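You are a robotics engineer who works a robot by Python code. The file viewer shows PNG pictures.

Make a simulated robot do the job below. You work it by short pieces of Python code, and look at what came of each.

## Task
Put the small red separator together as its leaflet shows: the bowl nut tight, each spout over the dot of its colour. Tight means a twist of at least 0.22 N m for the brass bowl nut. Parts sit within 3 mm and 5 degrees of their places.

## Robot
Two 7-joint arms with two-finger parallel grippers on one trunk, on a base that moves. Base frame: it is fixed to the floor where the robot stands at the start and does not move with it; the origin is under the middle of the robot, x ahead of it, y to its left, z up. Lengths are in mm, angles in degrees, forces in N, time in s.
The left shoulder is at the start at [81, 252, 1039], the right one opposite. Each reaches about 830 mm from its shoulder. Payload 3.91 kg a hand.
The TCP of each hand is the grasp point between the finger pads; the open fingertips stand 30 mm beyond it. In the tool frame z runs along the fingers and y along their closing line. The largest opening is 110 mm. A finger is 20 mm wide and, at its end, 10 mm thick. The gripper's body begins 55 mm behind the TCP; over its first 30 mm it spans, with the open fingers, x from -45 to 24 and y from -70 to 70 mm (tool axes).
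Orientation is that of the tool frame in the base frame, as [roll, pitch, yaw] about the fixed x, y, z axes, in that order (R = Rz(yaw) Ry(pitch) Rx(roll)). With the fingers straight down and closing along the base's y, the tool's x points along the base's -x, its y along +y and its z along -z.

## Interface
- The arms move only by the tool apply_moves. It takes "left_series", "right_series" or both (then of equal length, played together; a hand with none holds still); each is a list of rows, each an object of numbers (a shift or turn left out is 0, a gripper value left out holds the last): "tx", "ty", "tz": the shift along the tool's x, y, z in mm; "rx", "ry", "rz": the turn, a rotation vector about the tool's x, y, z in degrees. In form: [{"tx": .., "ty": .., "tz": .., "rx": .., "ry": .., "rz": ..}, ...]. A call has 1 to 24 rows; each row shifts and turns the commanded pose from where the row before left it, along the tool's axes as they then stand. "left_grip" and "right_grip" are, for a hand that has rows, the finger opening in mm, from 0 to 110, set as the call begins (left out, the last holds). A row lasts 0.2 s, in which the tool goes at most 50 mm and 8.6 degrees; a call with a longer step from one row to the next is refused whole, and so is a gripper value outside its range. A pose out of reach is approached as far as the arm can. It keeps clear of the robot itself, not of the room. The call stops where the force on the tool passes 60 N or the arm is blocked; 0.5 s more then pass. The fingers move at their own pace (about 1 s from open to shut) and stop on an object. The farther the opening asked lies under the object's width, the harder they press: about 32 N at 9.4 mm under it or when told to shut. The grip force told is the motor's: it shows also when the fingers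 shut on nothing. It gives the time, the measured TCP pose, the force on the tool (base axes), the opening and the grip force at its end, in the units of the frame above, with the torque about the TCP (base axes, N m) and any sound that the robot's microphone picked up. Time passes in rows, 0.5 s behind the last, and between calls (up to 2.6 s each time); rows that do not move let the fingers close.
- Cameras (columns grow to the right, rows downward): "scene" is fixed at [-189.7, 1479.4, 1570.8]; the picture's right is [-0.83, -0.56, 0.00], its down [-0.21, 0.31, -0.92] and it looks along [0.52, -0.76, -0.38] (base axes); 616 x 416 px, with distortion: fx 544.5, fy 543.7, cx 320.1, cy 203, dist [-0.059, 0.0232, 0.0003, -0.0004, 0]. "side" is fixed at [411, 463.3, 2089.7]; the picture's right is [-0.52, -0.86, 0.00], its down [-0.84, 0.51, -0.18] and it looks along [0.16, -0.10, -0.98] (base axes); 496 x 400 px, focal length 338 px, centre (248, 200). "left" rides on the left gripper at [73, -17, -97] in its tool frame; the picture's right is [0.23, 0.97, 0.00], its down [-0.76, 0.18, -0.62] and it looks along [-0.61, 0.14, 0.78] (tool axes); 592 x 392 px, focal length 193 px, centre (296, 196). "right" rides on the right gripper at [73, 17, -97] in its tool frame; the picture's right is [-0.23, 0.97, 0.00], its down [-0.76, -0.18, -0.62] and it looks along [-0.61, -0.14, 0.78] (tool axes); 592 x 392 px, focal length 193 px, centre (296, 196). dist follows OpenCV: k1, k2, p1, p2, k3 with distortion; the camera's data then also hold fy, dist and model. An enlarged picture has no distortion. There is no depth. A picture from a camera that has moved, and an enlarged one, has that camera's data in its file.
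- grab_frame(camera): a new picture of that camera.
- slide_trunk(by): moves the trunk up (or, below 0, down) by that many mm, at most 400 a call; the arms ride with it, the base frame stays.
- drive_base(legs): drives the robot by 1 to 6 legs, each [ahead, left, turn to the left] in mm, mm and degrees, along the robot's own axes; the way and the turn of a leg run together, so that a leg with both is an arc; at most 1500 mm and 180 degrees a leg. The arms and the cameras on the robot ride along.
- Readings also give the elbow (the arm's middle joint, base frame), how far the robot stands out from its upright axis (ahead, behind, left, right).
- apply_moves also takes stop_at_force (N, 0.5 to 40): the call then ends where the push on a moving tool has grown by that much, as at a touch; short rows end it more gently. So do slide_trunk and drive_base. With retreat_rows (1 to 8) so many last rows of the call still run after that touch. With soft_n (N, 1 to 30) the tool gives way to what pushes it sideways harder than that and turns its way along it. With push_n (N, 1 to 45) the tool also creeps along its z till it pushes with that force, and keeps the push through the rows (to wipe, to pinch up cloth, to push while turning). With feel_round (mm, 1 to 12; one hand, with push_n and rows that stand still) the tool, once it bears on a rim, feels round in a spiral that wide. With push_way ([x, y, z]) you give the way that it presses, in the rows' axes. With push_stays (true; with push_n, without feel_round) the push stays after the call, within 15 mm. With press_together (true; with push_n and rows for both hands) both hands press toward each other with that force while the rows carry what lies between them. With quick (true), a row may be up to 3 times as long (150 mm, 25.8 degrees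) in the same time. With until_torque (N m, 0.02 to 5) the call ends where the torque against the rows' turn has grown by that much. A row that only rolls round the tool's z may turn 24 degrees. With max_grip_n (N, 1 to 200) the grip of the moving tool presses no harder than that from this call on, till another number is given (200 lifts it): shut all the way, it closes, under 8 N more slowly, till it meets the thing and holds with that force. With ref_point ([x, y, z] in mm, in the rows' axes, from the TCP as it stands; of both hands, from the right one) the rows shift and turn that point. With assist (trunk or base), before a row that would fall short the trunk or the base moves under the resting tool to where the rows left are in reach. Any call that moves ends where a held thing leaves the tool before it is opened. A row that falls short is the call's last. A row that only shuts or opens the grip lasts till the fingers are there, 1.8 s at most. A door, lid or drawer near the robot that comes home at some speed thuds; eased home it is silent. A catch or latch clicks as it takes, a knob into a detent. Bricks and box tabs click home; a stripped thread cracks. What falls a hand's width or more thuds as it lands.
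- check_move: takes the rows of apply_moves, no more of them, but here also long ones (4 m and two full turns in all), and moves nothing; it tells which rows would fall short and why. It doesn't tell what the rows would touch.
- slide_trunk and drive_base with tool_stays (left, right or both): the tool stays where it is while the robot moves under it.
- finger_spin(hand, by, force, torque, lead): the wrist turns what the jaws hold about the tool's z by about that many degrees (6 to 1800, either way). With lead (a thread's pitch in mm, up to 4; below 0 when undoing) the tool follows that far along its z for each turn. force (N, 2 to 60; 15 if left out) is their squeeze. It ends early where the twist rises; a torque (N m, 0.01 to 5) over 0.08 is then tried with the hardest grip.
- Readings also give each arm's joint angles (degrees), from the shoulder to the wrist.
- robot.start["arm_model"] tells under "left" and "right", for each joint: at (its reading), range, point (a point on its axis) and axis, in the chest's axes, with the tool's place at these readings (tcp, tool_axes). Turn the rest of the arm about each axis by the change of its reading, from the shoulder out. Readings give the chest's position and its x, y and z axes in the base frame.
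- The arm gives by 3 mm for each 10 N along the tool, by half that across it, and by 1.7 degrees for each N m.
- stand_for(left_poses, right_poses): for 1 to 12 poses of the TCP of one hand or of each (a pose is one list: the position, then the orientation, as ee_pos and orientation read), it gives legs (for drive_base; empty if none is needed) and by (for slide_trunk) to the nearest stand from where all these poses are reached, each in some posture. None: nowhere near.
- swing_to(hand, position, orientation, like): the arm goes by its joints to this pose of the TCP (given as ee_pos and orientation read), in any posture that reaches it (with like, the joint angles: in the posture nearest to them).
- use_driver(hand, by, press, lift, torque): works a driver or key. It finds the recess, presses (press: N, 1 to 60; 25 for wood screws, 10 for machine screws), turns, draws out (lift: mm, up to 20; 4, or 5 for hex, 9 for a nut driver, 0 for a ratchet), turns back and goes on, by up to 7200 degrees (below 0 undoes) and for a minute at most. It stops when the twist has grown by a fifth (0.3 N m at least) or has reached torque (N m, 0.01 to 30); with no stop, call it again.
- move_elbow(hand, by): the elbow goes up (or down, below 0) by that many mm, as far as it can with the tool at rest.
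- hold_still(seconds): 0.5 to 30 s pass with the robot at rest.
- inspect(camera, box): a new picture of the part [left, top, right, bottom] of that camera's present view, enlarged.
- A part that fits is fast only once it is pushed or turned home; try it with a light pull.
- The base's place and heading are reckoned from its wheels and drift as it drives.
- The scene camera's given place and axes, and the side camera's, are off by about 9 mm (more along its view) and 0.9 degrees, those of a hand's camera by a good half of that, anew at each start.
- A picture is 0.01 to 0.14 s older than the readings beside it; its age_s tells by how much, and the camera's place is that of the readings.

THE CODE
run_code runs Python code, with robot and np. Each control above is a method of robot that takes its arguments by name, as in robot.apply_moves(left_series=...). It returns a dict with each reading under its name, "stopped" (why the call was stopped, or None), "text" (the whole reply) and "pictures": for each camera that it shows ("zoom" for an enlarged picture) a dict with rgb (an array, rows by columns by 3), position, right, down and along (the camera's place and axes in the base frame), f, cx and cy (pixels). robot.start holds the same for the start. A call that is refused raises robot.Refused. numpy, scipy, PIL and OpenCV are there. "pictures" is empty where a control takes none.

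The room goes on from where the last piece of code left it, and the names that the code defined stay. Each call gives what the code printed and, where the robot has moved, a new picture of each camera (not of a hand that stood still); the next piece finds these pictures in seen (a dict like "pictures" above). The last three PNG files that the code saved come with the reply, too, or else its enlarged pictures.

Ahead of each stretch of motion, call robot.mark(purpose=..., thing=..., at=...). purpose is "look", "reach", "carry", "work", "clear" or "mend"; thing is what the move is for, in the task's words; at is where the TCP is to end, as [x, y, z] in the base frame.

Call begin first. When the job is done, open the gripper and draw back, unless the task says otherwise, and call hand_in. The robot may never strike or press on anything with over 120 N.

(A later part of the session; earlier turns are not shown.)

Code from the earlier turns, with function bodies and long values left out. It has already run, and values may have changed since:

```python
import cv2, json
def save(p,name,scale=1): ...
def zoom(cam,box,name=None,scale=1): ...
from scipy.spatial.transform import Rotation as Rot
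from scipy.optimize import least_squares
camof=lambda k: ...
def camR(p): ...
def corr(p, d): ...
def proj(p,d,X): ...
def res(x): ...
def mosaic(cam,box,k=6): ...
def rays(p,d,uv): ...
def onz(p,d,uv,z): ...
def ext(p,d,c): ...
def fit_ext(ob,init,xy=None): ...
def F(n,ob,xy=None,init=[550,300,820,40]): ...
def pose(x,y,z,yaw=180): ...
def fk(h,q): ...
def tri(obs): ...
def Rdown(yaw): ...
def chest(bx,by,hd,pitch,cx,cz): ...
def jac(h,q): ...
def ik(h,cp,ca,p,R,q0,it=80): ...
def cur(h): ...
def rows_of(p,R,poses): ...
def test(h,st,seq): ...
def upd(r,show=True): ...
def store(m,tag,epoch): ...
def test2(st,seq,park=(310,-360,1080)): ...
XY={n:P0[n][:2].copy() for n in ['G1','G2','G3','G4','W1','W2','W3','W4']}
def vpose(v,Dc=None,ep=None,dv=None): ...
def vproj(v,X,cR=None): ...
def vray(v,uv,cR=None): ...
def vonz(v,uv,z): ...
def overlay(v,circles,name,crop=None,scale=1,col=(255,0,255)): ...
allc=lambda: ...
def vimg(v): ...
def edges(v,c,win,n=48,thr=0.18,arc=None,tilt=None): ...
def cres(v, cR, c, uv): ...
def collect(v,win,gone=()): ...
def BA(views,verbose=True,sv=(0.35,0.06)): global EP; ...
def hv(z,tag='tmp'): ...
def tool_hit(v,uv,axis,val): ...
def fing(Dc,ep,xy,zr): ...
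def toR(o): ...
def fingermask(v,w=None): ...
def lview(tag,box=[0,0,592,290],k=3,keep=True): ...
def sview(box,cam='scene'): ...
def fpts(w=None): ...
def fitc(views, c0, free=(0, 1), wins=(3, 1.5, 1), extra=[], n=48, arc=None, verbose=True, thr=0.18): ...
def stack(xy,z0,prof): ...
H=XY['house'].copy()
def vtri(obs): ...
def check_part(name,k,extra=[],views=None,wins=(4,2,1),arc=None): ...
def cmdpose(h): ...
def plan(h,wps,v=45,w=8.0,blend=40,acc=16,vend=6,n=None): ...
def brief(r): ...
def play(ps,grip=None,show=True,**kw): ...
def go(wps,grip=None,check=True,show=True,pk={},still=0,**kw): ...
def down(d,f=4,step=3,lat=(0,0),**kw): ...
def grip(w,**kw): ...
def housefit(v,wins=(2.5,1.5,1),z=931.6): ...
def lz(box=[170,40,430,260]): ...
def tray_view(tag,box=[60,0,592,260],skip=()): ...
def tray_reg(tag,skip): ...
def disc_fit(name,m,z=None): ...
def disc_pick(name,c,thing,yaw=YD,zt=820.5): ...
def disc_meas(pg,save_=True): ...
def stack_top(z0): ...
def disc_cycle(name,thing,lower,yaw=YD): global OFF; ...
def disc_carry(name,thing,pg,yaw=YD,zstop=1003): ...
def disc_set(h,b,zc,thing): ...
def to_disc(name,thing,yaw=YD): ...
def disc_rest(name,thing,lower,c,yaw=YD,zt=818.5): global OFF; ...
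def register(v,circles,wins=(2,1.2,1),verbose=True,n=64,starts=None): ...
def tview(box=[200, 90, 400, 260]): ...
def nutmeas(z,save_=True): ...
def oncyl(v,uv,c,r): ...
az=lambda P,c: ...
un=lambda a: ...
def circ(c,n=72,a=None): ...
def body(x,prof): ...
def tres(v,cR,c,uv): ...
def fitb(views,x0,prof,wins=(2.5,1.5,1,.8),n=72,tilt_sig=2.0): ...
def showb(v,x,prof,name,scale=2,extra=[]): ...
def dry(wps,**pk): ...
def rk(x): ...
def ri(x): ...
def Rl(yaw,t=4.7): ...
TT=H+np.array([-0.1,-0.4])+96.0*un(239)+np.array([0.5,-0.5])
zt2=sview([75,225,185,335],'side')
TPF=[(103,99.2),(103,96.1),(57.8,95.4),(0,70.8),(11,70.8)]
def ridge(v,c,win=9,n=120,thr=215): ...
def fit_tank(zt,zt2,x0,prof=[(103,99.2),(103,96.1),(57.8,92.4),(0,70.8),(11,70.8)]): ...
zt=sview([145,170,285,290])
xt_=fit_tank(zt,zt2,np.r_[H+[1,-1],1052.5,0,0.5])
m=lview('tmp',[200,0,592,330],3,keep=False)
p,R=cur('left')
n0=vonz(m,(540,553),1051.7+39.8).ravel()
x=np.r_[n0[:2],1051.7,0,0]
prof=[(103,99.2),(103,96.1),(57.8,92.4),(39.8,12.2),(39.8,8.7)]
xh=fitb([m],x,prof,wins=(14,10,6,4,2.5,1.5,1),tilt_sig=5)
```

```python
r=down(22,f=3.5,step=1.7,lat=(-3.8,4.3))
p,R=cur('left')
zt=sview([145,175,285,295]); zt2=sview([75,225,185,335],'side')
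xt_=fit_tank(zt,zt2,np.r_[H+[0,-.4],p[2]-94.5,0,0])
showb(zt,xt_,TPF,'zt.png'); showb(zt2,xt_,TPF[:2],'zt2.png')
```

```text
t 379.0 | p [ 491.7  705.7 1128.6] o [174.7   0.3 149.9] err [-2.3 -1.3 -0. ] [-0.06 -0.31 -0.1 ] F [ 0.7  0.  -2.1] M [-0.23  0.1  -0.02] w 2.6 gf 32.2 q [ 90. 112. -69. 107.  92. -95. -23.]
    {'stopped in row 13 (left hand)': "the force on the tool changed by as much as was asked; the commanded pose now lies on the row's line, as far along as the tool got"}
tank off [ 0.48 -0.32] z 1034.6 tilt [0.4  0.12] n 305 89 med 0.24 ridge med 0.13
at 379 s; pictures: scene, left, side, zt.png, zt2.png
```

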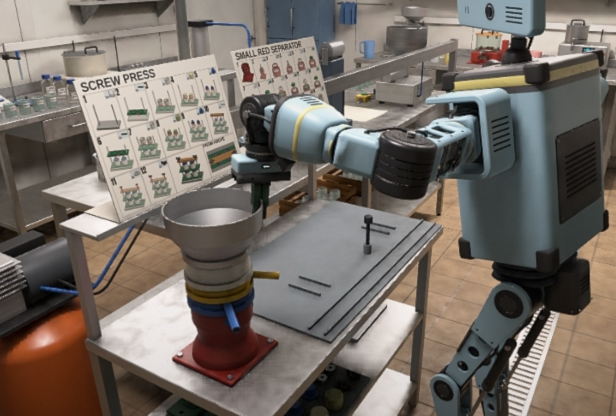

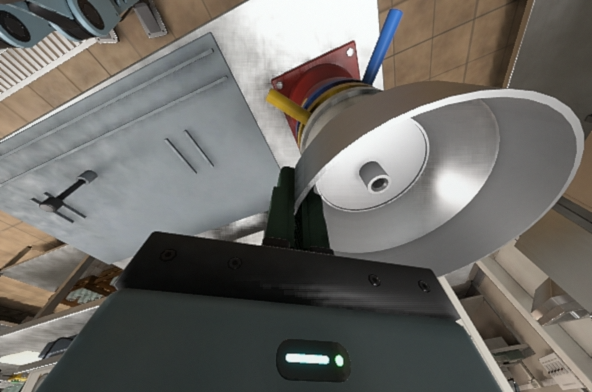

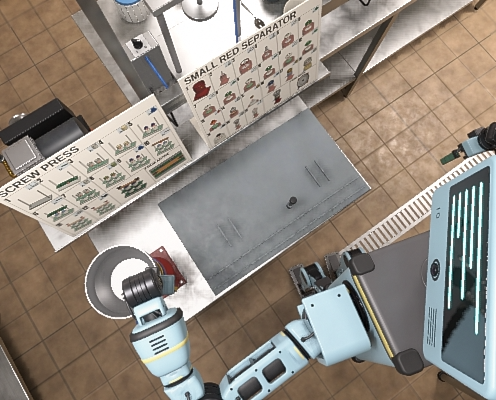

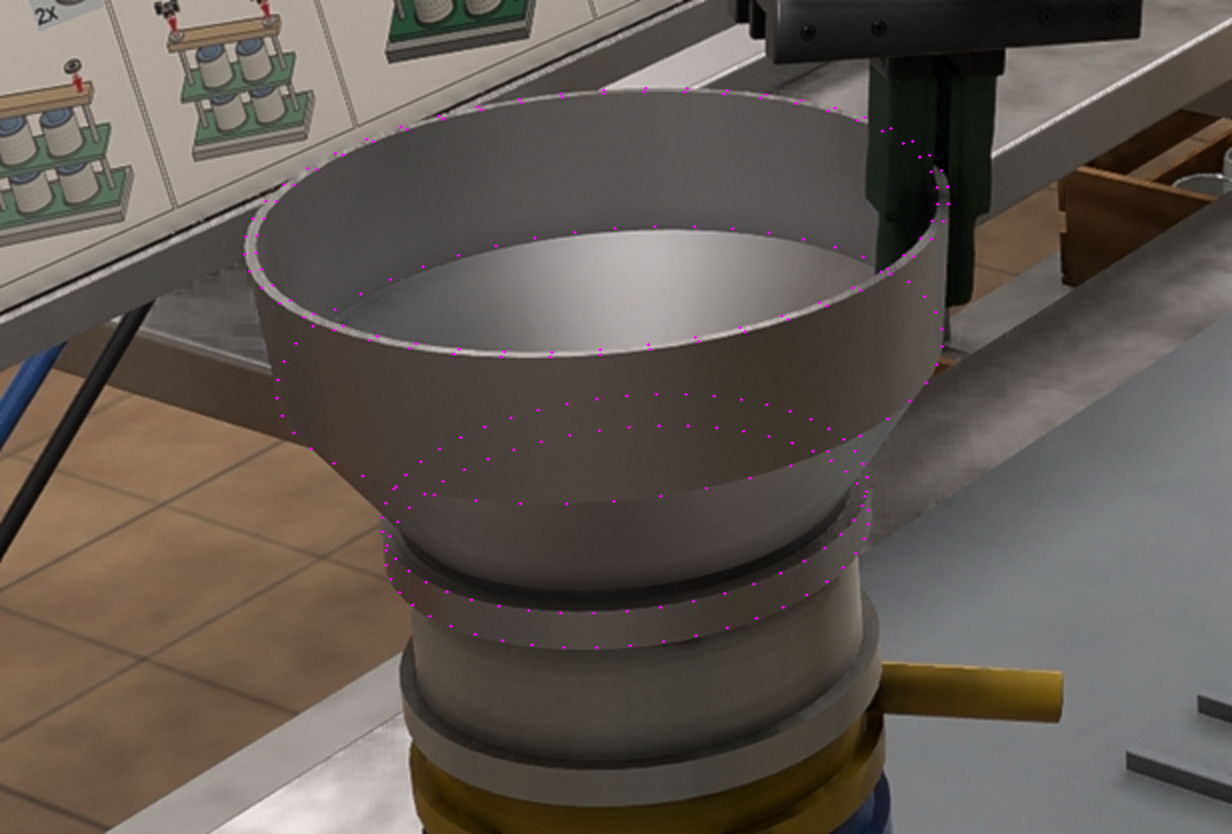

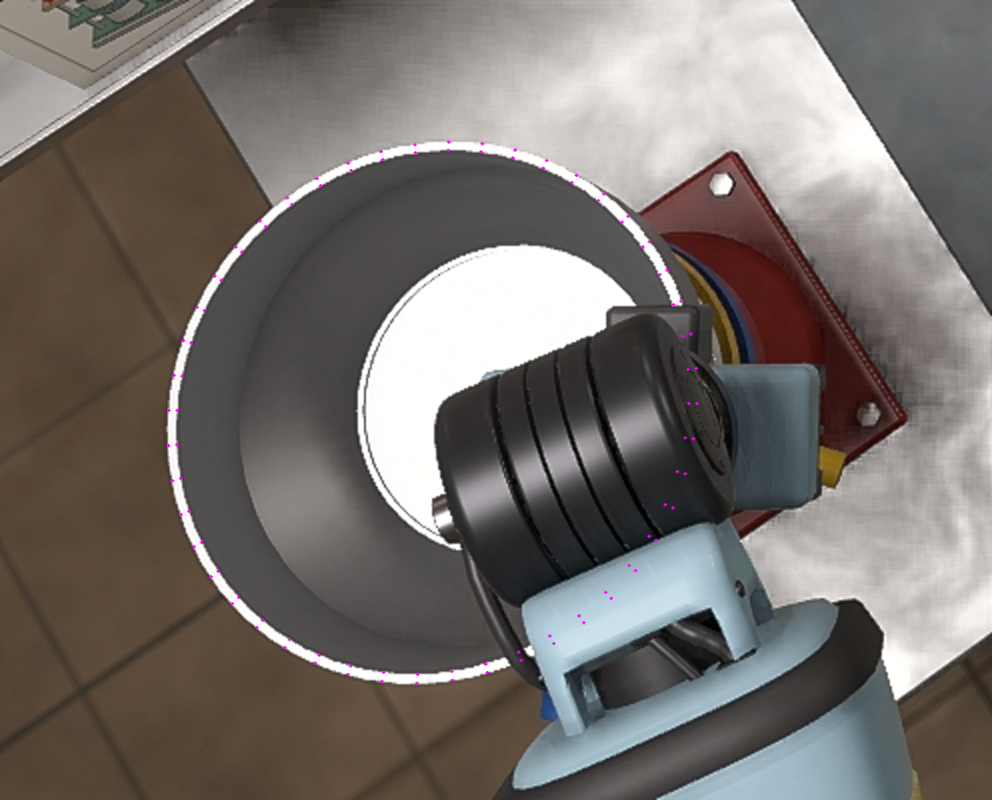

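```python
PL=np.array(XY['plug']); p0,R0=cmdpose('left')
def Rt(yaw,t,az):
    # fingers lean by t degrees toward azimuth az
    return Rot.from_rotvec(np.r_[un(az-90),0]*t,degrees=True).as_matrix()@Rdown(yaw)
print(Rt(170,20,60)[:,2])
A=[(p0-R0[:,2]*68,R0,15),((505,450,1150),160,90),((*PL,1040),170,40),((*PL,895),170,0.1),((*PL,990),170,40)]
for name,B in dict(
 vert=[((495,480,1240),170,80),((505,690,1265),170,20),((525,740,1262),170,20),((*H,1215),170,15),((*H,1155),170)],
 t15=[((490,480,1230),Rt(170,15,70),80),((490,660,1262),Rt(170,15,70),20),((512,715,1258),Rt(170,15,70),20),((*H,1205),170,10),((*H,1155),170)],
 t25=[((490,480,1220),Rt(170,25,70),80),((485,640,1255),Rt(170,25,70),20),((505,700,1250),Rt(170,25,70),20),((*H,1205),170,10),((*H,1155),170)]).items():
    print(name); dry(A+B)
zp=sview([345,205,390,260]); save(zp['rgb'],'zp.png')
zp2=sview([275,188,310,218],'side'); save(zp2['rgb'],'zp2.png')
```

```text
[ 0.17  0.3  -0.94]
vert
left hand would fall short: row 18, 19, 20, 21, 22, 23, 24 (row 18: joint 1, 6 at its end (1 is at the shoulder); short by 7.0 mm and 0.0 degrees; another posture of the arm reaches the last pose; with assist the robot looks for a place from which the rows are in reach)
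t15
left hand would fall short: row 18, 19, 20, 21, 22, 23, 24 (row 18: joint 1, 6 at its end (1 is at the shoulder); short by 19.0 mm and 0.0 degrees; another posture of the arm reaches the last pose; with assist the robot looks for a place from which the rows are in reach)
t25
left hand would fall short: row 18, 19, 20, 21, 22, 23, 24 (row 18: joint 1, 6 at its end (1 is at the shoulder); short by 40.0 mm and 1.0 degrees; another posture of the arm reaches the last pose; with assist the robot looks for a place from which the rows are in reach)
at 379 s; pictures: scene, side, zp.png, zp2.png
```

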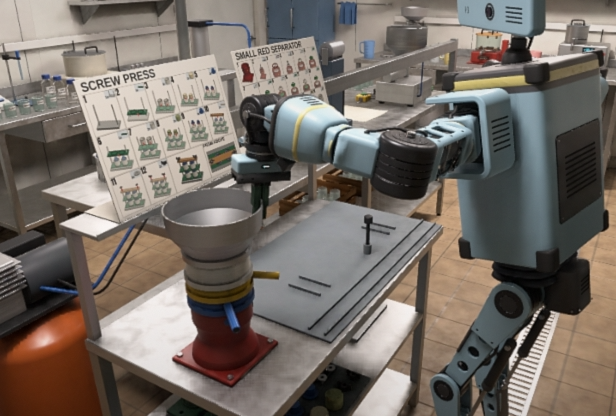

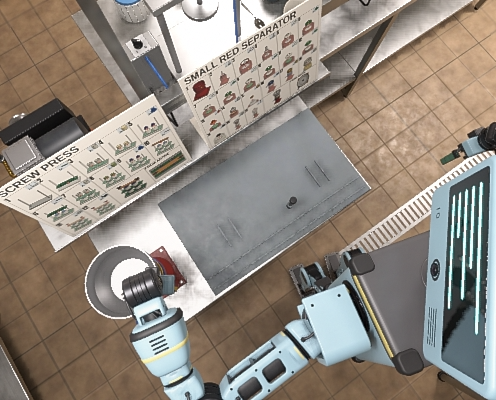

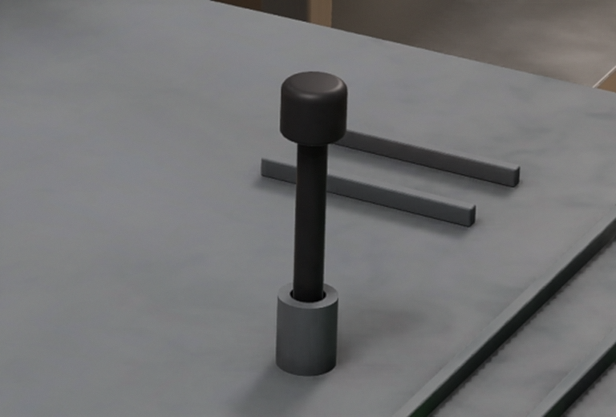

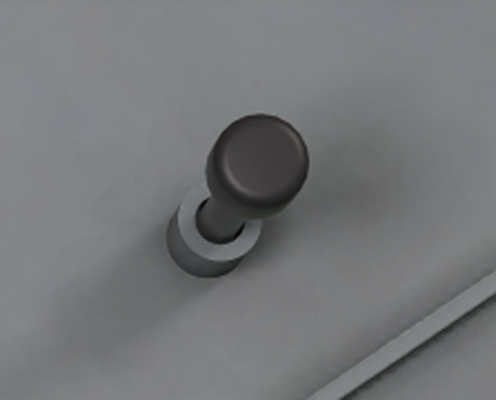

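```python
def dry2(wps,**pk):
    ps=plan('left',wps,**pk); idx=list(range(len(ps))) if len(ps)<=24 else [int(round(i)) for i in np.linspace(0,len(ps)-1,24)]
    pc=[ps[i] for i in idx]
    c=robot.check_move(left_series=rows_of(*cmdpose('left'),pc)); t=c['text']
    import re
    mm=re.search(r'\(row (\d+)',t)
    print('   ',t[:170], pc[int(mm.group(1))-1][0] if mm else '')
for t in (15,25,35):
  for az0,az1 in ((-10,10),(0,0),(10,25)):
    Ra=Rt(az0+180,t,az0); Rb=Rt(az1+180,t,az1)
    A=[(p0-R0[:,2]*68,R0,15),((505,450,1150),Rt(170,t/2,-10),90),((*PL,1040),Ra,40),((*PL,895),Ra,0.1),((*PL,990),Ra,40)]
    B=[((525,480,1215),Rt(180,t,0),80),((535,660,1268),Rb,20),((542,735,1266),Rb,20),((*H,1215),Rb,15),((*H,1155),Rb)]
    print(t,az0,az1); dry2(A+B)
```

```text
15 -10 10
    every row is in reach 
15 0 0
    every row is in reach 
15 10 25
    every row is in reach 
25 -10 10
    left hand would fall short: row 7, 8, 9, 14, 15, 16, 17, 18, 19, 20 (row 7: joint 4 at its end (1 is at the shoulder); short by 34.0 mm and 2.0 degrees; another posture o [ 511.2   344.5  1101.89]
25 0 0
    left hand would fall short: row 7, 8, 9, 14, 15, 16, 17, 18, 19 (row 7: joint 4 at its end (1 is at the shoulder); short by 34.0 mm and 2.0 degrees; another posture of th [ 511.2   344.5  1101.89]
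25 10 25
    left hand would fall short: row 7, 8, 15, 16, 17, 18, 19 (row 7: joint 4 at its end (1 is at the shoulder); short by 34.0 mm and 3.0 degrees; another posture of the arm r [ 511.2   344.5  1101.89]
35 -10 10
    left hand would fall short: row 7, 8, 9, 10, 11, 12, 13, 14, 15, 16, 17 (row 7: joint 4 at its end (1 is at the shoulder); short by 89.0 mm and 6.0 degrees; another postu [ 511.2   344.5  1101.89]
35 0 0
    left hand would fall short: row 7, 8, 9, 10, 11, 12, 13, 14, 15, 16, 17 (row 7: joint 4 at its end (1 is at the shoulder); short by 89.0 mm and 7.0 degrees; another postu [ 511.2   344.5  1101.89]
35 10 25
    left hand would fall short: row 7, 8, 9, 10, 11, 12, 13, 14, 15, 16, 17 (row 7: joint 4 at its end (1 is at the shoulder); short by 89.0 mm and 9.0 degrees; another postu [ 511.2   344.5  1101.89]
at 379 s; pictures: scene, side
```

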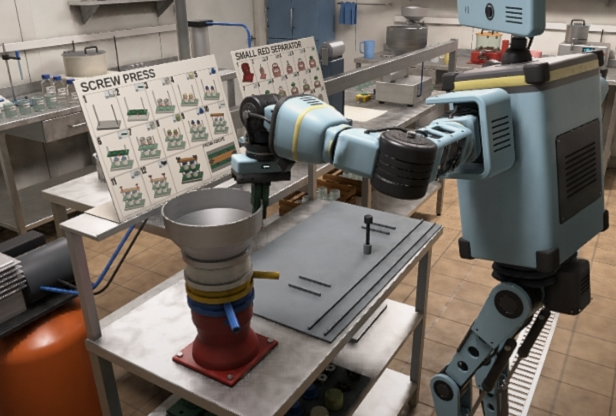

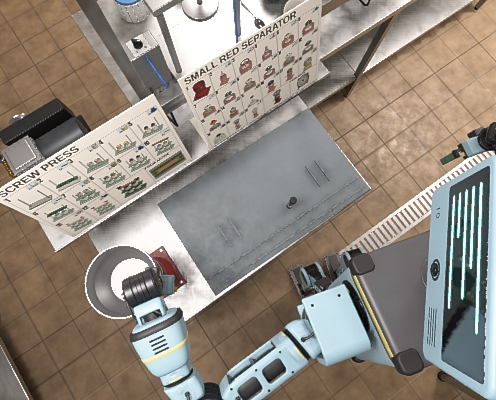

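```python
for t in (10,15,19):
  for zt_ in (1268,1290):
    Ra=Rt(180,t,0); Rb=Rt(190,t,10)
    A=[(p0-R0[:,2]*68,R0,15),((560,450,1150),Rt(170,t/2,-10),90),((PL[0]+15,PL[1],1010),Ra,40),((*PL,895),Ra,0.1),((*PL,960),Ra,25)]
    B=[((580,400,1150),Ra,90),((555,650,zt_),Rb,20),((549,735,zt_),Rb,20),((*H,1215),Rb,15),((*H,1155),Rb)]
    print(t,zt_); dry2(A+B)
```

```text
10 1268
    every row is in reach 
10 1290
    left hand would fall short: row 19, 20, 21, 22, 23 (row 19: joint 6 at its end (1 is at the shoulder); short by 32.0 mm and 1.0 degrees; another posture of the arm reache [ 559.84  601.57 1262.88]
15 1268
    every row is in reach 
15 1290
    every row is in reach 
19 1268
    every row is in reach 
19 1290
    every row is in reach
at 379 s; pictures: scene, side
```

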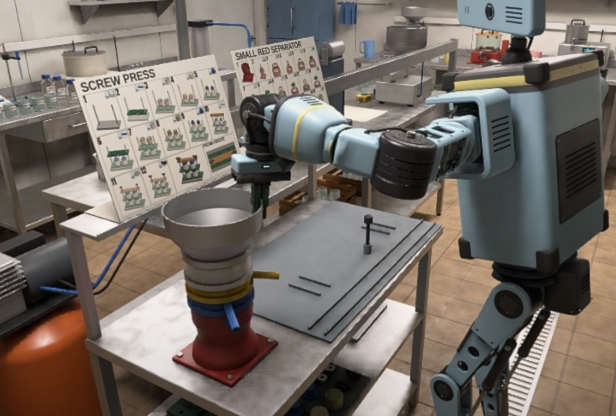

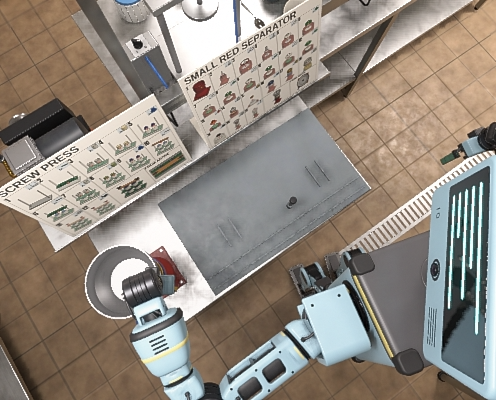

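```python
k=vtri([(zp,(314,84)),(zp2,(261.5,161))]) if True else None
print(k)
h=vtri([(zp,(308,294.5)),(zp2,(220,221))]); print(h)
```

```text
[519.76 208.36 905.8 ]
[519.68 208.13 814.57]
at 379 s; pictures: none, as the robot has not moved
```

```python
PL=np.array([519.5,208.5]); Ra=Rt(180,16,0); Rb=Rt(190,16,10)
PP=np.r_[PL,896.]-np.array([-2,-1,2.])
p0,R0=cmdpose('left')
robot.mark(purpose="clear",thing="steel tank",at=[float(v) for v in p0-R0[:,2]*68])
r=grip(46)
robot.mark(purpose="reach",thing="black plug",at=[float(PL[0]),float(PL[1]),896.0])
r=go([(p0-R0[:,2]*80,R0,15),((560,450,1150),Rt(170,8,-10),90),(PP-Ra[:,2]*110+[8,0,0],Ra,35),(PP-Ra[:,2]*60,Ra)])
m=lz([200,80,420,270]); save(m['rgb'],'m.png')
zt=sview([145,175,285,295]); zt2=sview([75,225,185,335],'side')
xt_=fit_tank(zt,zt2,np.r_[H+[0,-.4],1034,0,0])
showb(zt2,xt_,TPF[:2]+[(39.8,12.2)],'zt2.png')
zp=sview([335,180,405,260]); save(zp['rgb'],'zp.png')
```

```text
t 379.8 | p [ 492.   705.9 1128.8] o [175.1   0.  150. ] err [-2.  -1.1  0.2] [-0.26  0.15  0.  ] F [-0.1  0.8 -0.3] M [-0.02  0.   -0.03] w 46.1 gf 0.0 q [ 90. 112. -69. 106.  93. -96. -23.]
    {'left_mean force': [0.02, -0.02, -0.43]}
t 383.7 | p [504.4 208.1 951.1] o [-180.    16.   179.9] err [-0.56 -1.4  -0.58] [-0.  -0.  -0.1] F [ 0.2 -0.1 -0.1] M [0.04 0.   0.02] w 46.1 gf 0.1 q [ 72.  41. -81. 132.  50. -99.  98.]
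tank off [ 0.29 -0.44] z 1034.2 tilt [ 0.01 -0.03] n 340 118 med 0.21 ridge med 0.12
at 384 s; pictures: scene, left, side, m.png, zt2.png, zp.png
```

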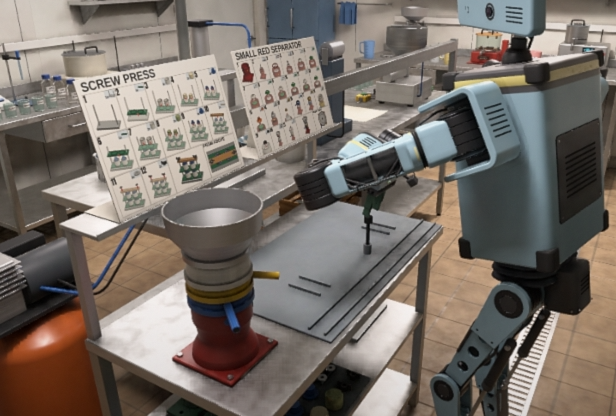

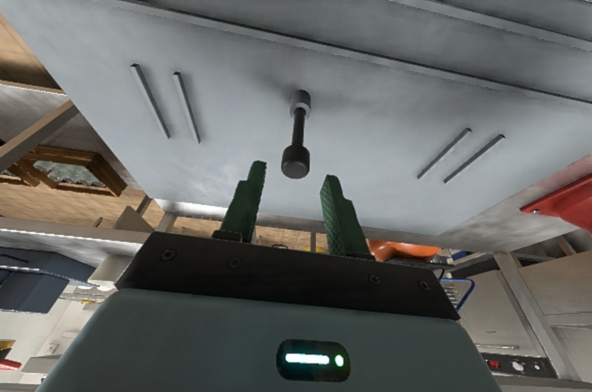

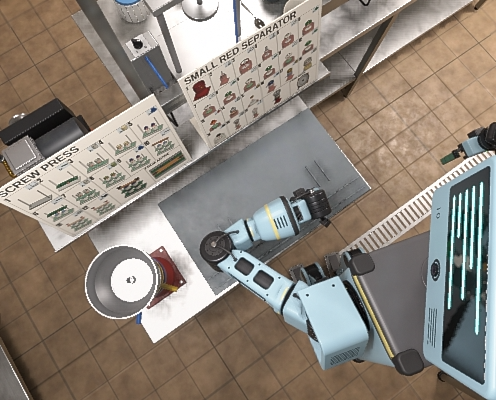

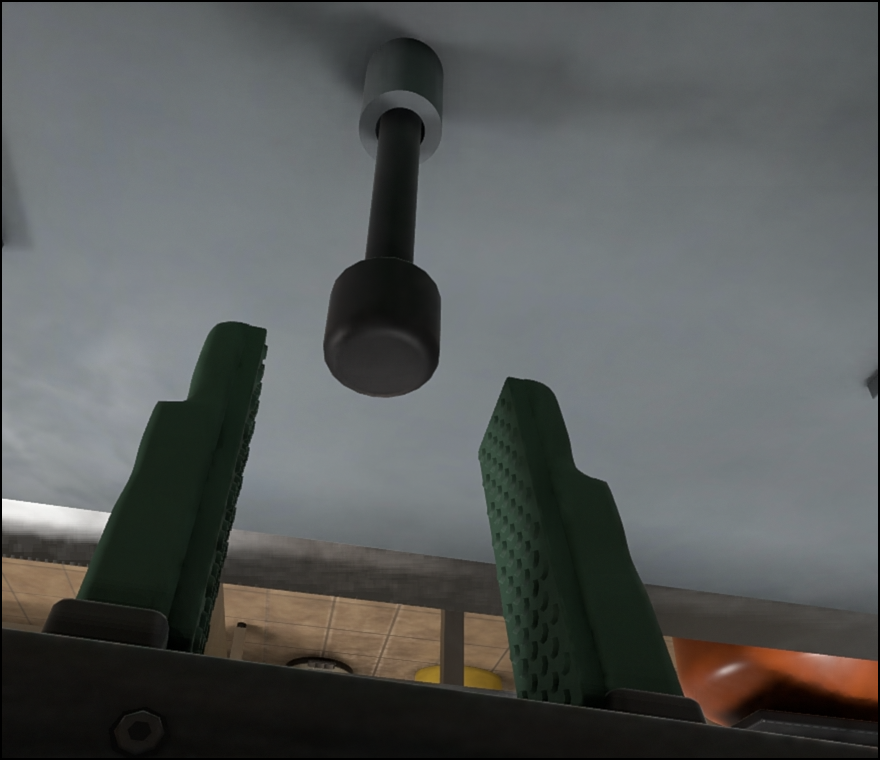

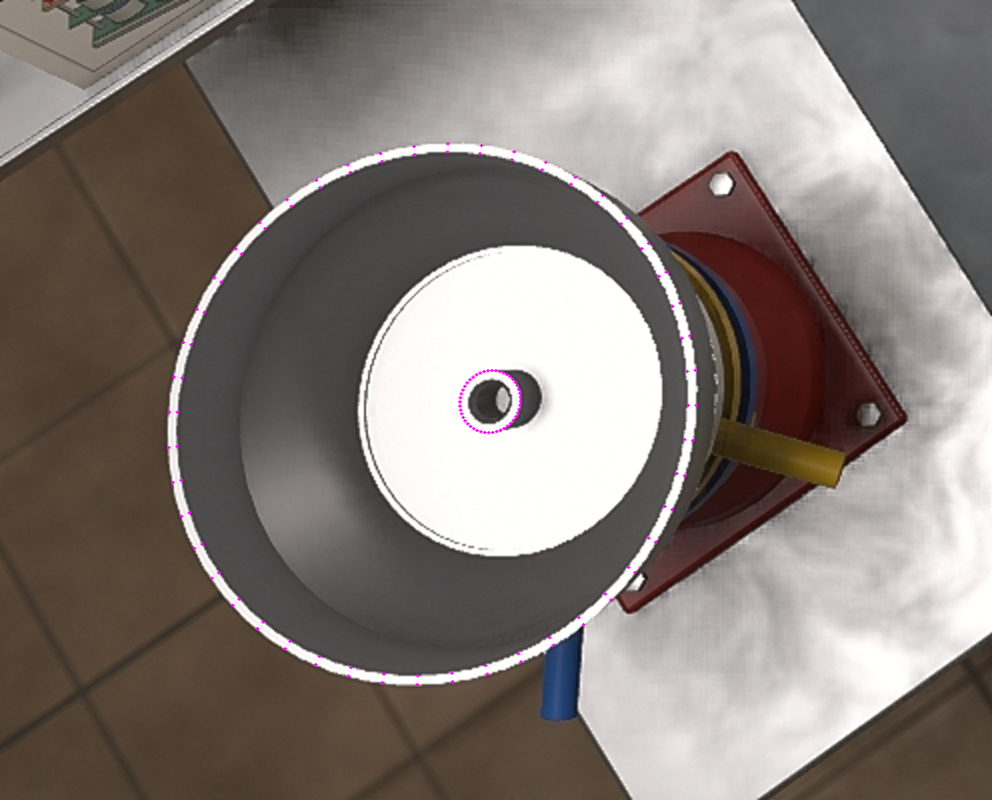

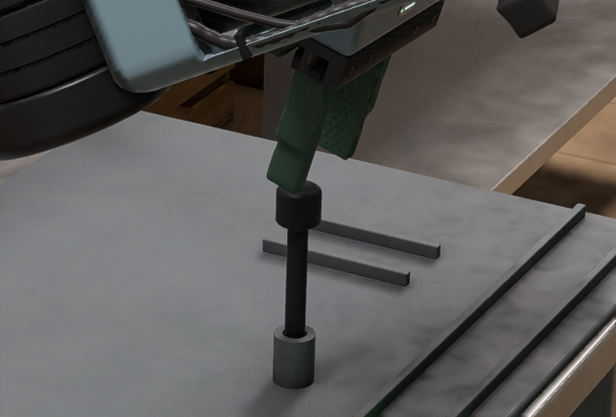

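```python
p,R=cur('left')
ck=fitc([m],[*PL,903,12.9],(0,1),wins=(12,6,3,1.5),arc=None)
ch=fitc([m],[*PL,814.6,12.2],(0,1,3),wins=(8,5,3,1.5))
kk=vonz(m,(381,361),905.8).ravel(); hh=vonz(m,(401,127),814.6).ravel()
for n_,q in (('knob',kk),('ck',ck[:3]),('holder',hh),('ch',ch[:3])):
    t_=q+2*R[:,0]-1.25*R[:,1]; print(n_,q,'corr',t_,'rel',(t_-p)@R)
print('predicted end',p+R[:,2]*60)
```

```text
circle [522.83 208.39 903.    12.9 ] n 37 inl 0.62 med 0.71
circle [521.29 208.05 814.6    7.14] n 38 inl 0.87 med 0.09
knob [520.69 208.05 905.8 ] corr [518.77 206.8  905.25] rel [-1.18 -1.27 48.04]
ck [522.83 208.39 903.  ] corr [520.9  207.15 902.45] rel [-2.45 -0.92 51.32]
holder [519.87 207.96 814.6 ] corr [517.95 206.71 814.05] rel [ 24.75  -1.36 135.48]
ch [521.29 208.05 814.6 ] corr [519.36 206.8  814.05] rel [ 23.39  -1.27 135.87]
predicted end [520.94 208.07 893.42]
at 384 s; pictures: none, as the robot has not moved
```

```python
PP2=PP+np.array([-0.7,-0.6,1.0])
r=go([(PP2-Ra[:,2]*30,Ra,6),(PP2,Ra)],pk=dict(v=18))
r=grip(0)
mg=lz([200,60,420,280]); save(mg['rgb'],'m.png')
zp=sview([340,195,400,262]); save(zp['rgb'],'zp.png')
```

```text
t 385.1 | p [518.8 208.3 894.6] o [-180.    16.   179.8] err [-2.  -0.6 -0.4] [-0.  -0.  -0.2] F [0.3 0.3 0.1] M [ 0.01  0.03 -0.01] w 46.1 gf 0.2 q [ 69.  41. -86. 126.  43. -92.  95.]
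t 385.9 | p [518.8 208.2 894.7] o [-180.    16.   179.8] err [-2.  -0.7 -0.3] [-0.  -0.  -0.2] F [ 0.2 -0.4  0.6] M [-0.02 -0.01 -0.03] w 24.7 gf 32.1 q [ 68.  41. -85. 126.  43. -92.  95.]
    {'left_mean force': [-0.02, 0.24, 0.03]}
at 386 s; pictures: scene, left, side, m.png, zp.png
```

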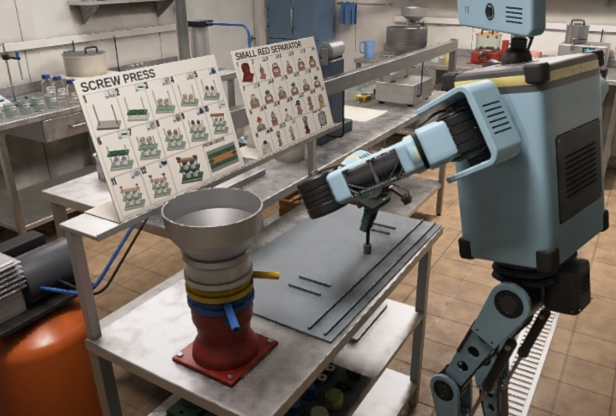

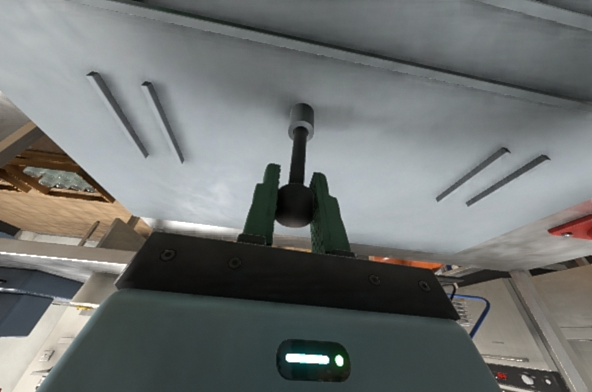

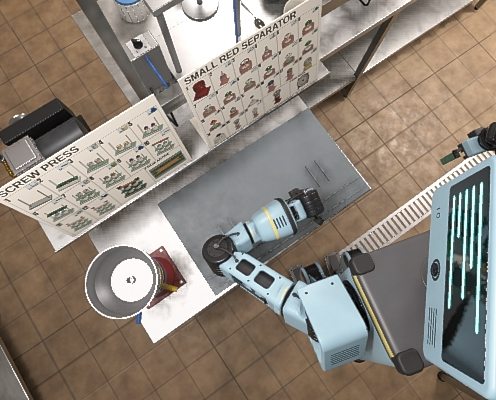

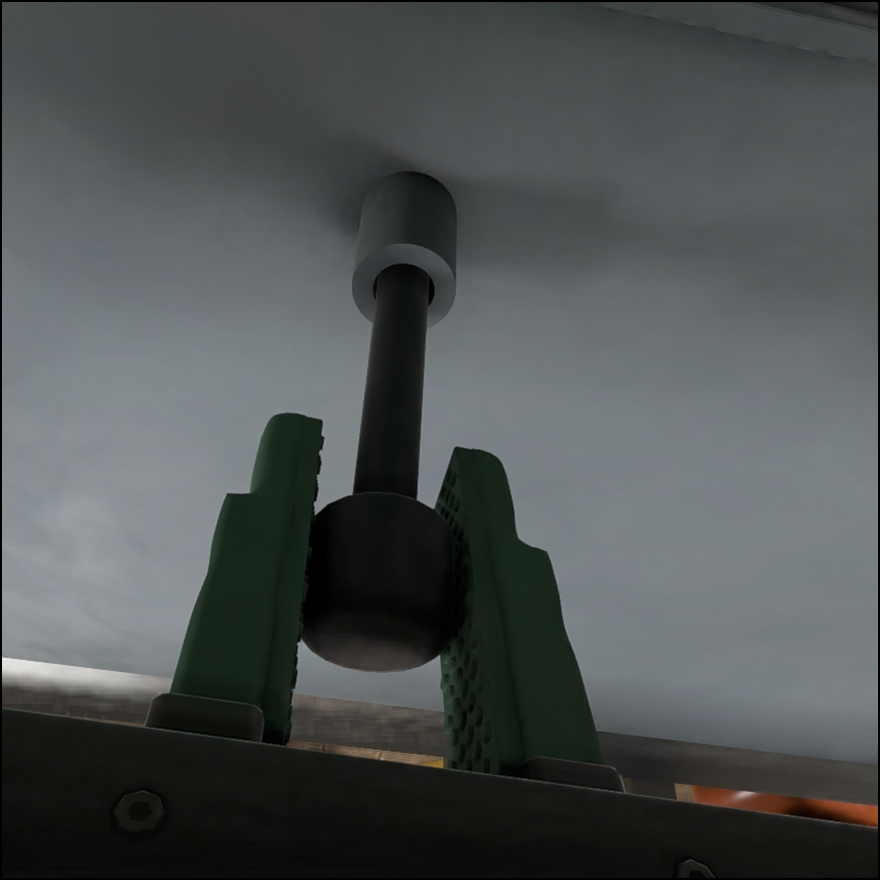

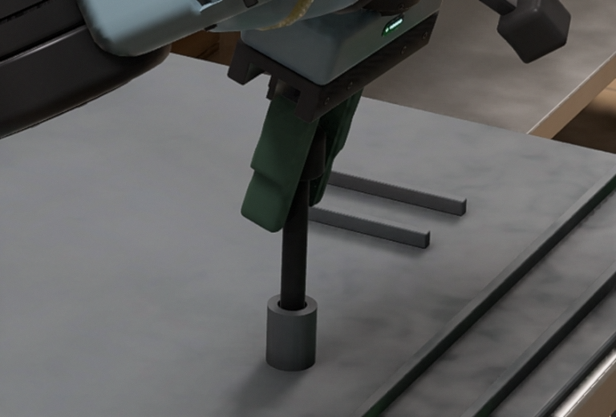

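```python
TP=H+np.array([0.3,-0.4])+np.array([-0.5,-0.3]); print(TP)
robot.mark(purpose="carry",thing="black plug",at=[float(TP[0]),float(TP[1]),1156.0])
p0=cmdpose('left')[0]
r=go([((p0[0],p0[1],972),Ra,28),((580,400,1155),Ra,90),((555,640,1277),Rb,30),((TP[0],TP[1]-22,1275),Rb,18),((*TP,1240),Rb,12),((*TP,1214),Rb)],pk=dict(v=44,acc=8))
m=lz([220,50,400,250]); save(m['rgb'],'m.png')
zs=sview([170,150,260,235]); save(zs['rgb'],'zs.png')
zu=sview([80,240,170,325],'side'); save(zu['rgb'],'zu.png')
```

```text
[546.64 785.18]
t 391.1 | p [ 544.2  783.9 1212.1] o [-179.8   15.8 -170.2] err [-2.44 -1.28 -1.9 ] [-0.22  0.16 -0.25] F [-1.  -0.4  0.5] M [-0.01  0.   -0.02] w 24.7 gf 32.3 q [  95.  103.  -57.   83.   88. -100.    1.]
at 391 s; pictures: scene, left, side, m.png, zs.png, zu.png
```

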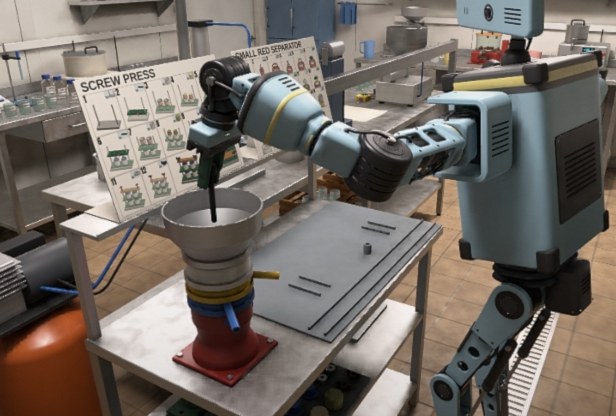

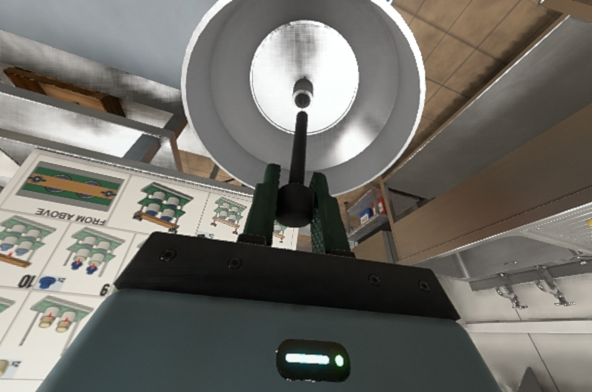

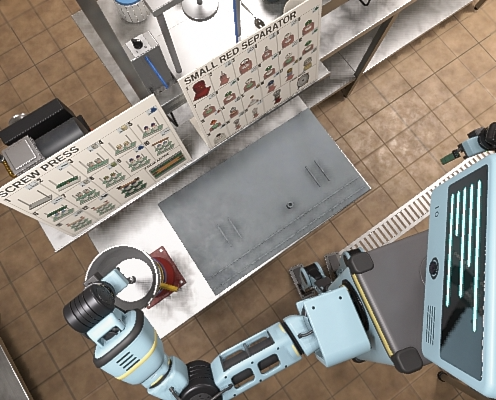

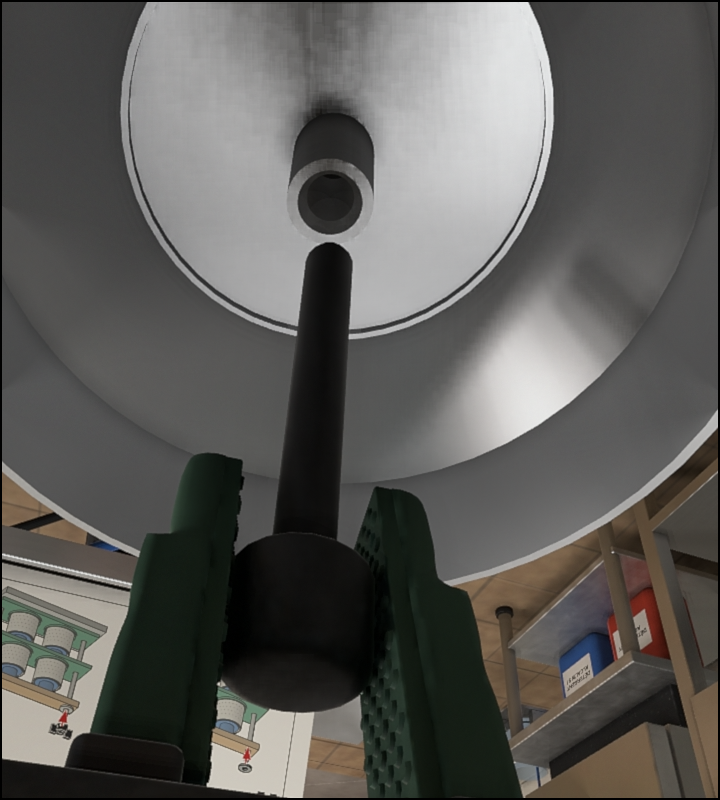

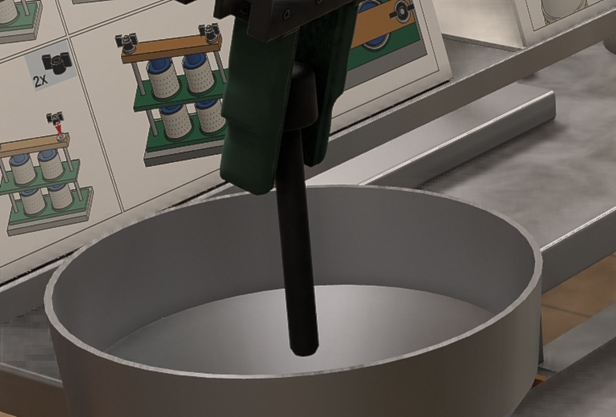

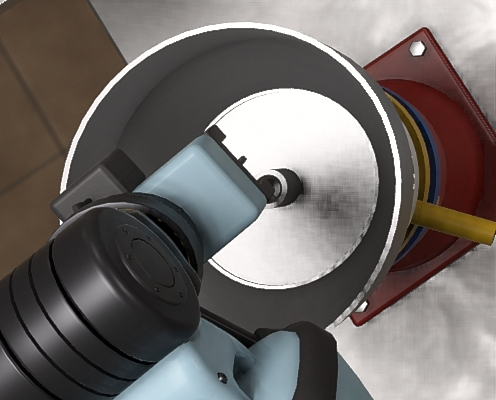

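```python
p,R=cur('left')
NP=np.r_[H+[0.29,-0.44],1074.0]
cn=fitc([m],[*vonz(m,(330,201),1074).ravel(),8.7],(0,1,3),wins=(4,2,1.2)); bias=cn[:3]-NP; print('bias',bias)
zs2=sview([198,175,232,228]); zu2=sview([115,268,140,292],'side')
def edges_line(v,rows,x0,x1):
    g=v['rgb'].astype(float).mean(2); out=[]
    for y,c in rows:
        s=g[y-1:y+2,int(c-x0):int(c+x0)].mean(0); d=np.gradient(s); h=len(s)//2
        a=np.argmin(d[:h]); b=h+np.argmax(d[h:])
        def sub(i,sg):
            w=np.clip(sg*d[max(i-2,0):i+3],0,None); return (w*np.arange(max(i-2,0),max(i-2,0)+len(w))).sum()/w.sum()
        out.append((int(c-x0)+(sub(a,-1)+sub(b,1))/2+.5,y+.5,sub(b,1)-sub(a,-1)))
    return np.array(out)
Ls=edges_line(zs,[(y,np.interp(y,[200,345],[291,304])) for y in range(200,345,12)],22,22)
Lh=edges_line(m,[(y,np.interp(y,[265,520],[328,306])) for y in range(270,530,20)],42,42)
print(np.round(Ls,1)); print(np.round(Lh,1))
def plane(v,L,shift=np.zeros(3)):
    o,w=vray(v,L[:,:2]); w=w/np.linalg.norm(w,axis=1)[:,None]; n=np.linalg.svd(w)[2][-1]; return n,n@(o-shift)
n1,d1=plane(zs,Ls); n2,d2=plane(m,Lh,bias)
for z in (1074,1103,1150,1212):
    q=np.linalg.solve(np.array([n1,n2,[0,0,1]]),[d1,d2,z]); print(z,q[:2]-NP[:2], 'rel tcp',q[:2]-p[:2])
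print('tip',vtri([(zs,(304.3,349)),(m,(329,263))]))
save(zs2['rgb'],'zs.png'); save(zu2['rgb'],'zu.png')
```

```text
circle [ 549.11  785.24 1074.      8.96] n 48 inl 0.96 med 0.06
bias [ 1.98 -0.21  0.  ]
[[291.8 200.5  29.3]
 [292.9 212.5  29.2]
 [293.9 224.5  29.1]
 [295.  236.5  28.9]
 [296.1 248.5  28.9]
 [297.  260.5  28.9]
 [298.  272.5  28.9]
 [299.1 284.5  28.8]
 [300.2 296.5  29. ]
 [301.2 308.5  28.9]
 [302.3 320.5  28.7]
 [303.4 332.5  28.7]
 [304.3 344.5  28.8]]
[[328.5 270.5  47.6]
 [326.7 290.5  48.6]
 [324.9 310.5  49.8]
 [322.9 330.5  51.1]
 [321.5 350.5  51.7]
 [319.6 370.5  53.5]
 [318.  390.5  54.6]
 [316.1 410.5  56.1]
 [314.3 430.5  57.4]
 [312.5 450.5  58.5]
 [310.7 470.5  59.9]
 [308.9 490.5  61.1]
 [307.1 510.5  62.8]]
1074 [-1.43  0.81] rel tcp [1.5  2.35]
1103 [-1.41  0.64] rel tcp [1.52 2.19]
1150 [-1.36  0.38] rel tcp [1.57 1.92]
1212 [-1.3   0.02] rel tcp [1.63 1.57]
tip [ 547.56  785.61 1103.8 ]
at 391 s; pictures: zs.png, zu.png
```

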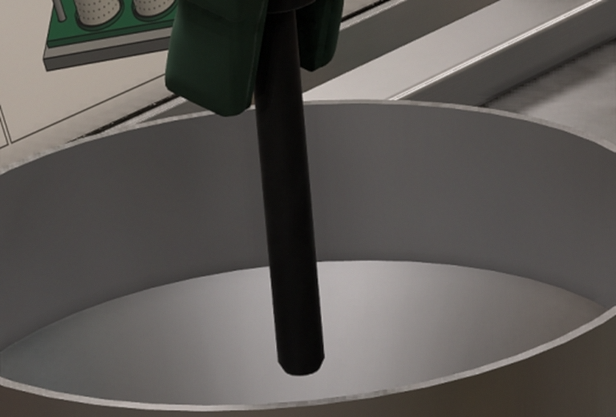

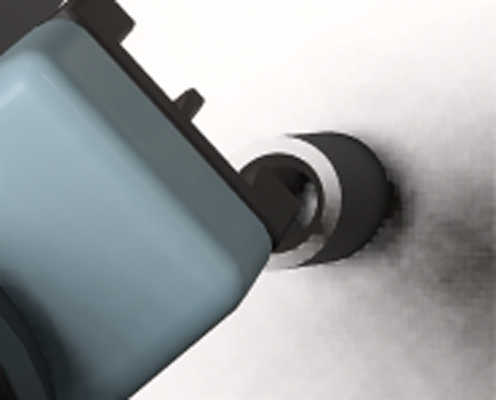

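```python
r=down(66,f=3,step=2.8,lat=(0.8,-0.4))
m=lz([220,50,400,250]); save(m['rgb'],'m.png')
zs=sview([170,165,260,245]); save(zs['rgb'],'zs.png')
```

```text
t 396.1 | p [ 545.1  783.2 1158. ] o [-179.8   15.8 -170.2] err [-2.34 -1.58 -0.  ] [-0.22  0.16 -0.25] F [-0.4  0.7  1.2] M [ 0.02  0.02 -0.03] w 24.7 gf 31.8 q [ 93. 108. -67.  87.  92. -88.   2.]
    {'stopped in row 22 (left hand)': "the force on the tool changed by as much as was asked; the commanded pose now lies on the row's line, as far along as the tool got"}
at 396 s; pictures: scene, left, side, m.png, zs.png
```

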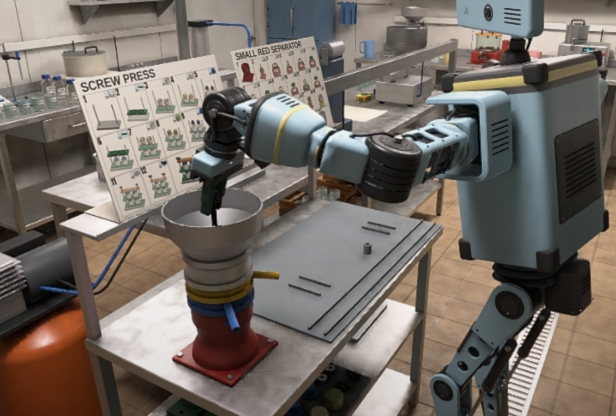

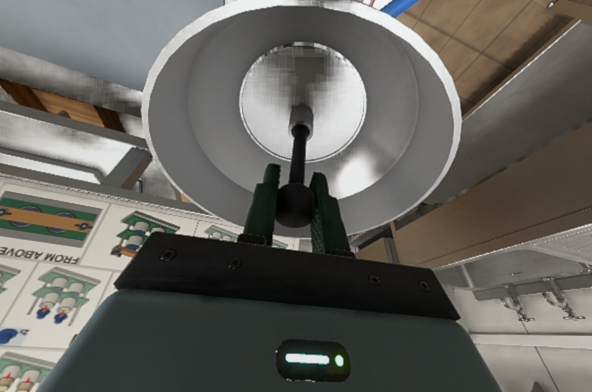

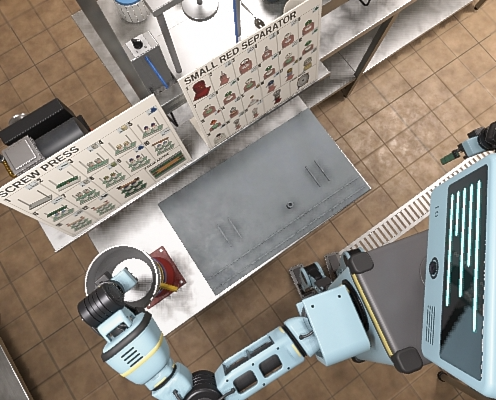

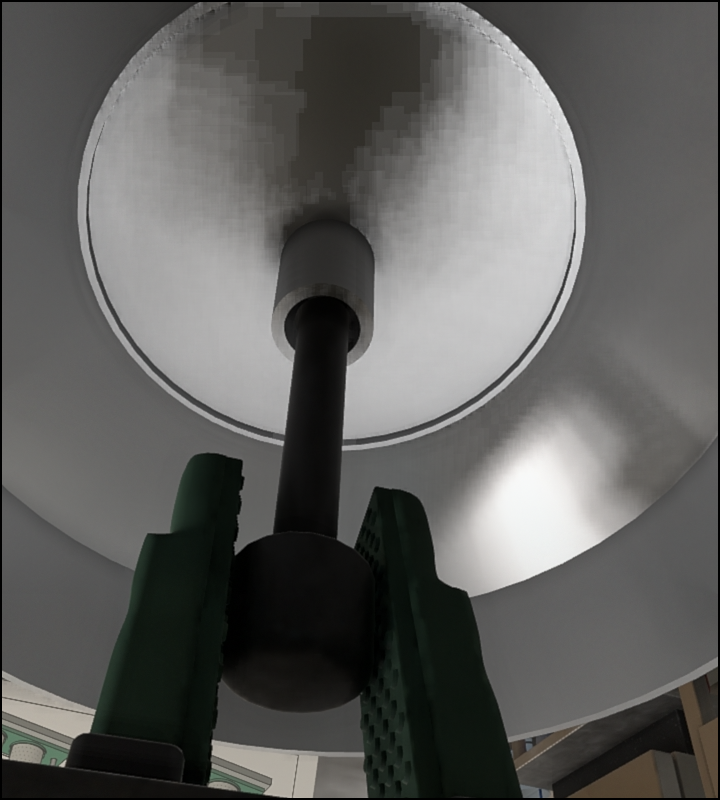

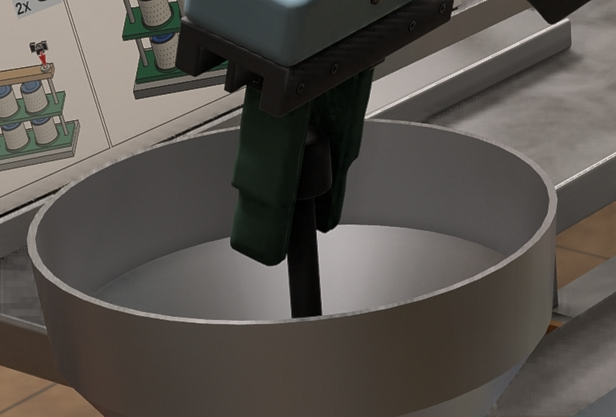

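```python
cn=fitc([m],[*vonz(m,(323,328),1074).ravel(),12.2],(0,1),wins=(4,2,1.2))
print(oncyl(m,(327,219),cn[:2],12.2), oncyl(m,(323,285),cn[:2],12.2))
cf=fitc([m],[cn[0],cn[1],1048,62],(2,3),wins=(10,5,2,1.2))
overlay(m,[cn,cf],'m.png')
print('tip z',cur('left')[0][2]-110.1,cur('left')[0][2]-108.3)
```

```text
circle [ 549.65  789.28 1074.     12.2 ] n 18 inl 0.50 med 1.32
(np.float64(218.9229668301768), np.float64(1042.8487419994474)) (np.float64(217.10995668975337), np.float64(1071.5111305049747))
circle [ 549.65  789.28 1043.36   61.05] n 23 inl 0.43 med 1.22
tip z 1047.9 1049.7
at 396 s; pictures: m.png
```

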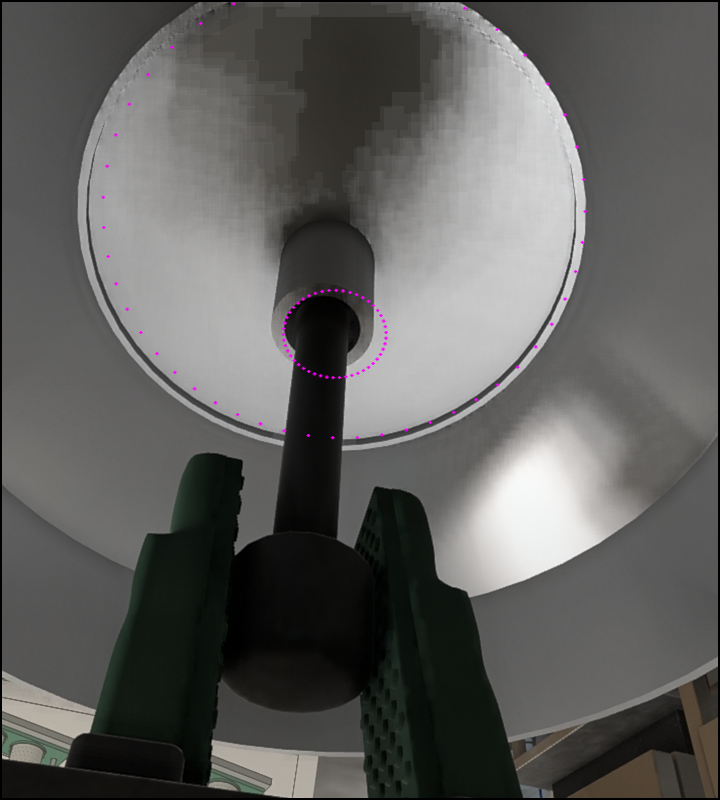

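```python
P=np.array([vonz(m,q,1074).ravel()[:2] for q in [(272,325),(374,330),(324,285),(290,297),(358,299),(282,353),(362,356)]])
s=least_squares(lambda x:np.linalg.norm(P-x[:2],axis=1)-x[2],[549,785,12]); print(s.x,np.round(s.fun,1))
for q in [(327,219),(324,285)]: print(oncyl(m,q,s.x[:2],s.x[2]))
fp=[(89,210),(575,230),(330,437),(150,370),(500,390),(130,70),(540,90)]
def rf(x):
    Q=np.array([vonz(m,q,x[0]).ravel()[:2] for q in fp]); return np.linalg.norm(Q-s.x[:2],axis=1)-x[1]
s2=least_squares(rf,[1047,62]); print(s2.x,np.round(s2.fun,1))
overlay(m,[np.r_[s.x[:2],1074,s.x[2]],np.r_[s.x[:2],s2.x[0],s.x[2]],np.r_[s.x[:2],s2.x]],'m.png',scale=1.5)
```

```text
[549.49 786.16  11.9 ] [ 0.2  0.2  0.2 -0.3 -0.1  0.  -0.2]
(np.float64(205.03948750613665), np.float64(1045.6604281955442))
(np.float64(202.22111000290175), np.float64(1073.7385635581843))
[1047.09   61.24] [-0.6 -0.5 -2.5  1.4  2.3  0.4 -0.5]
at 396 s; pictures: m.png
```

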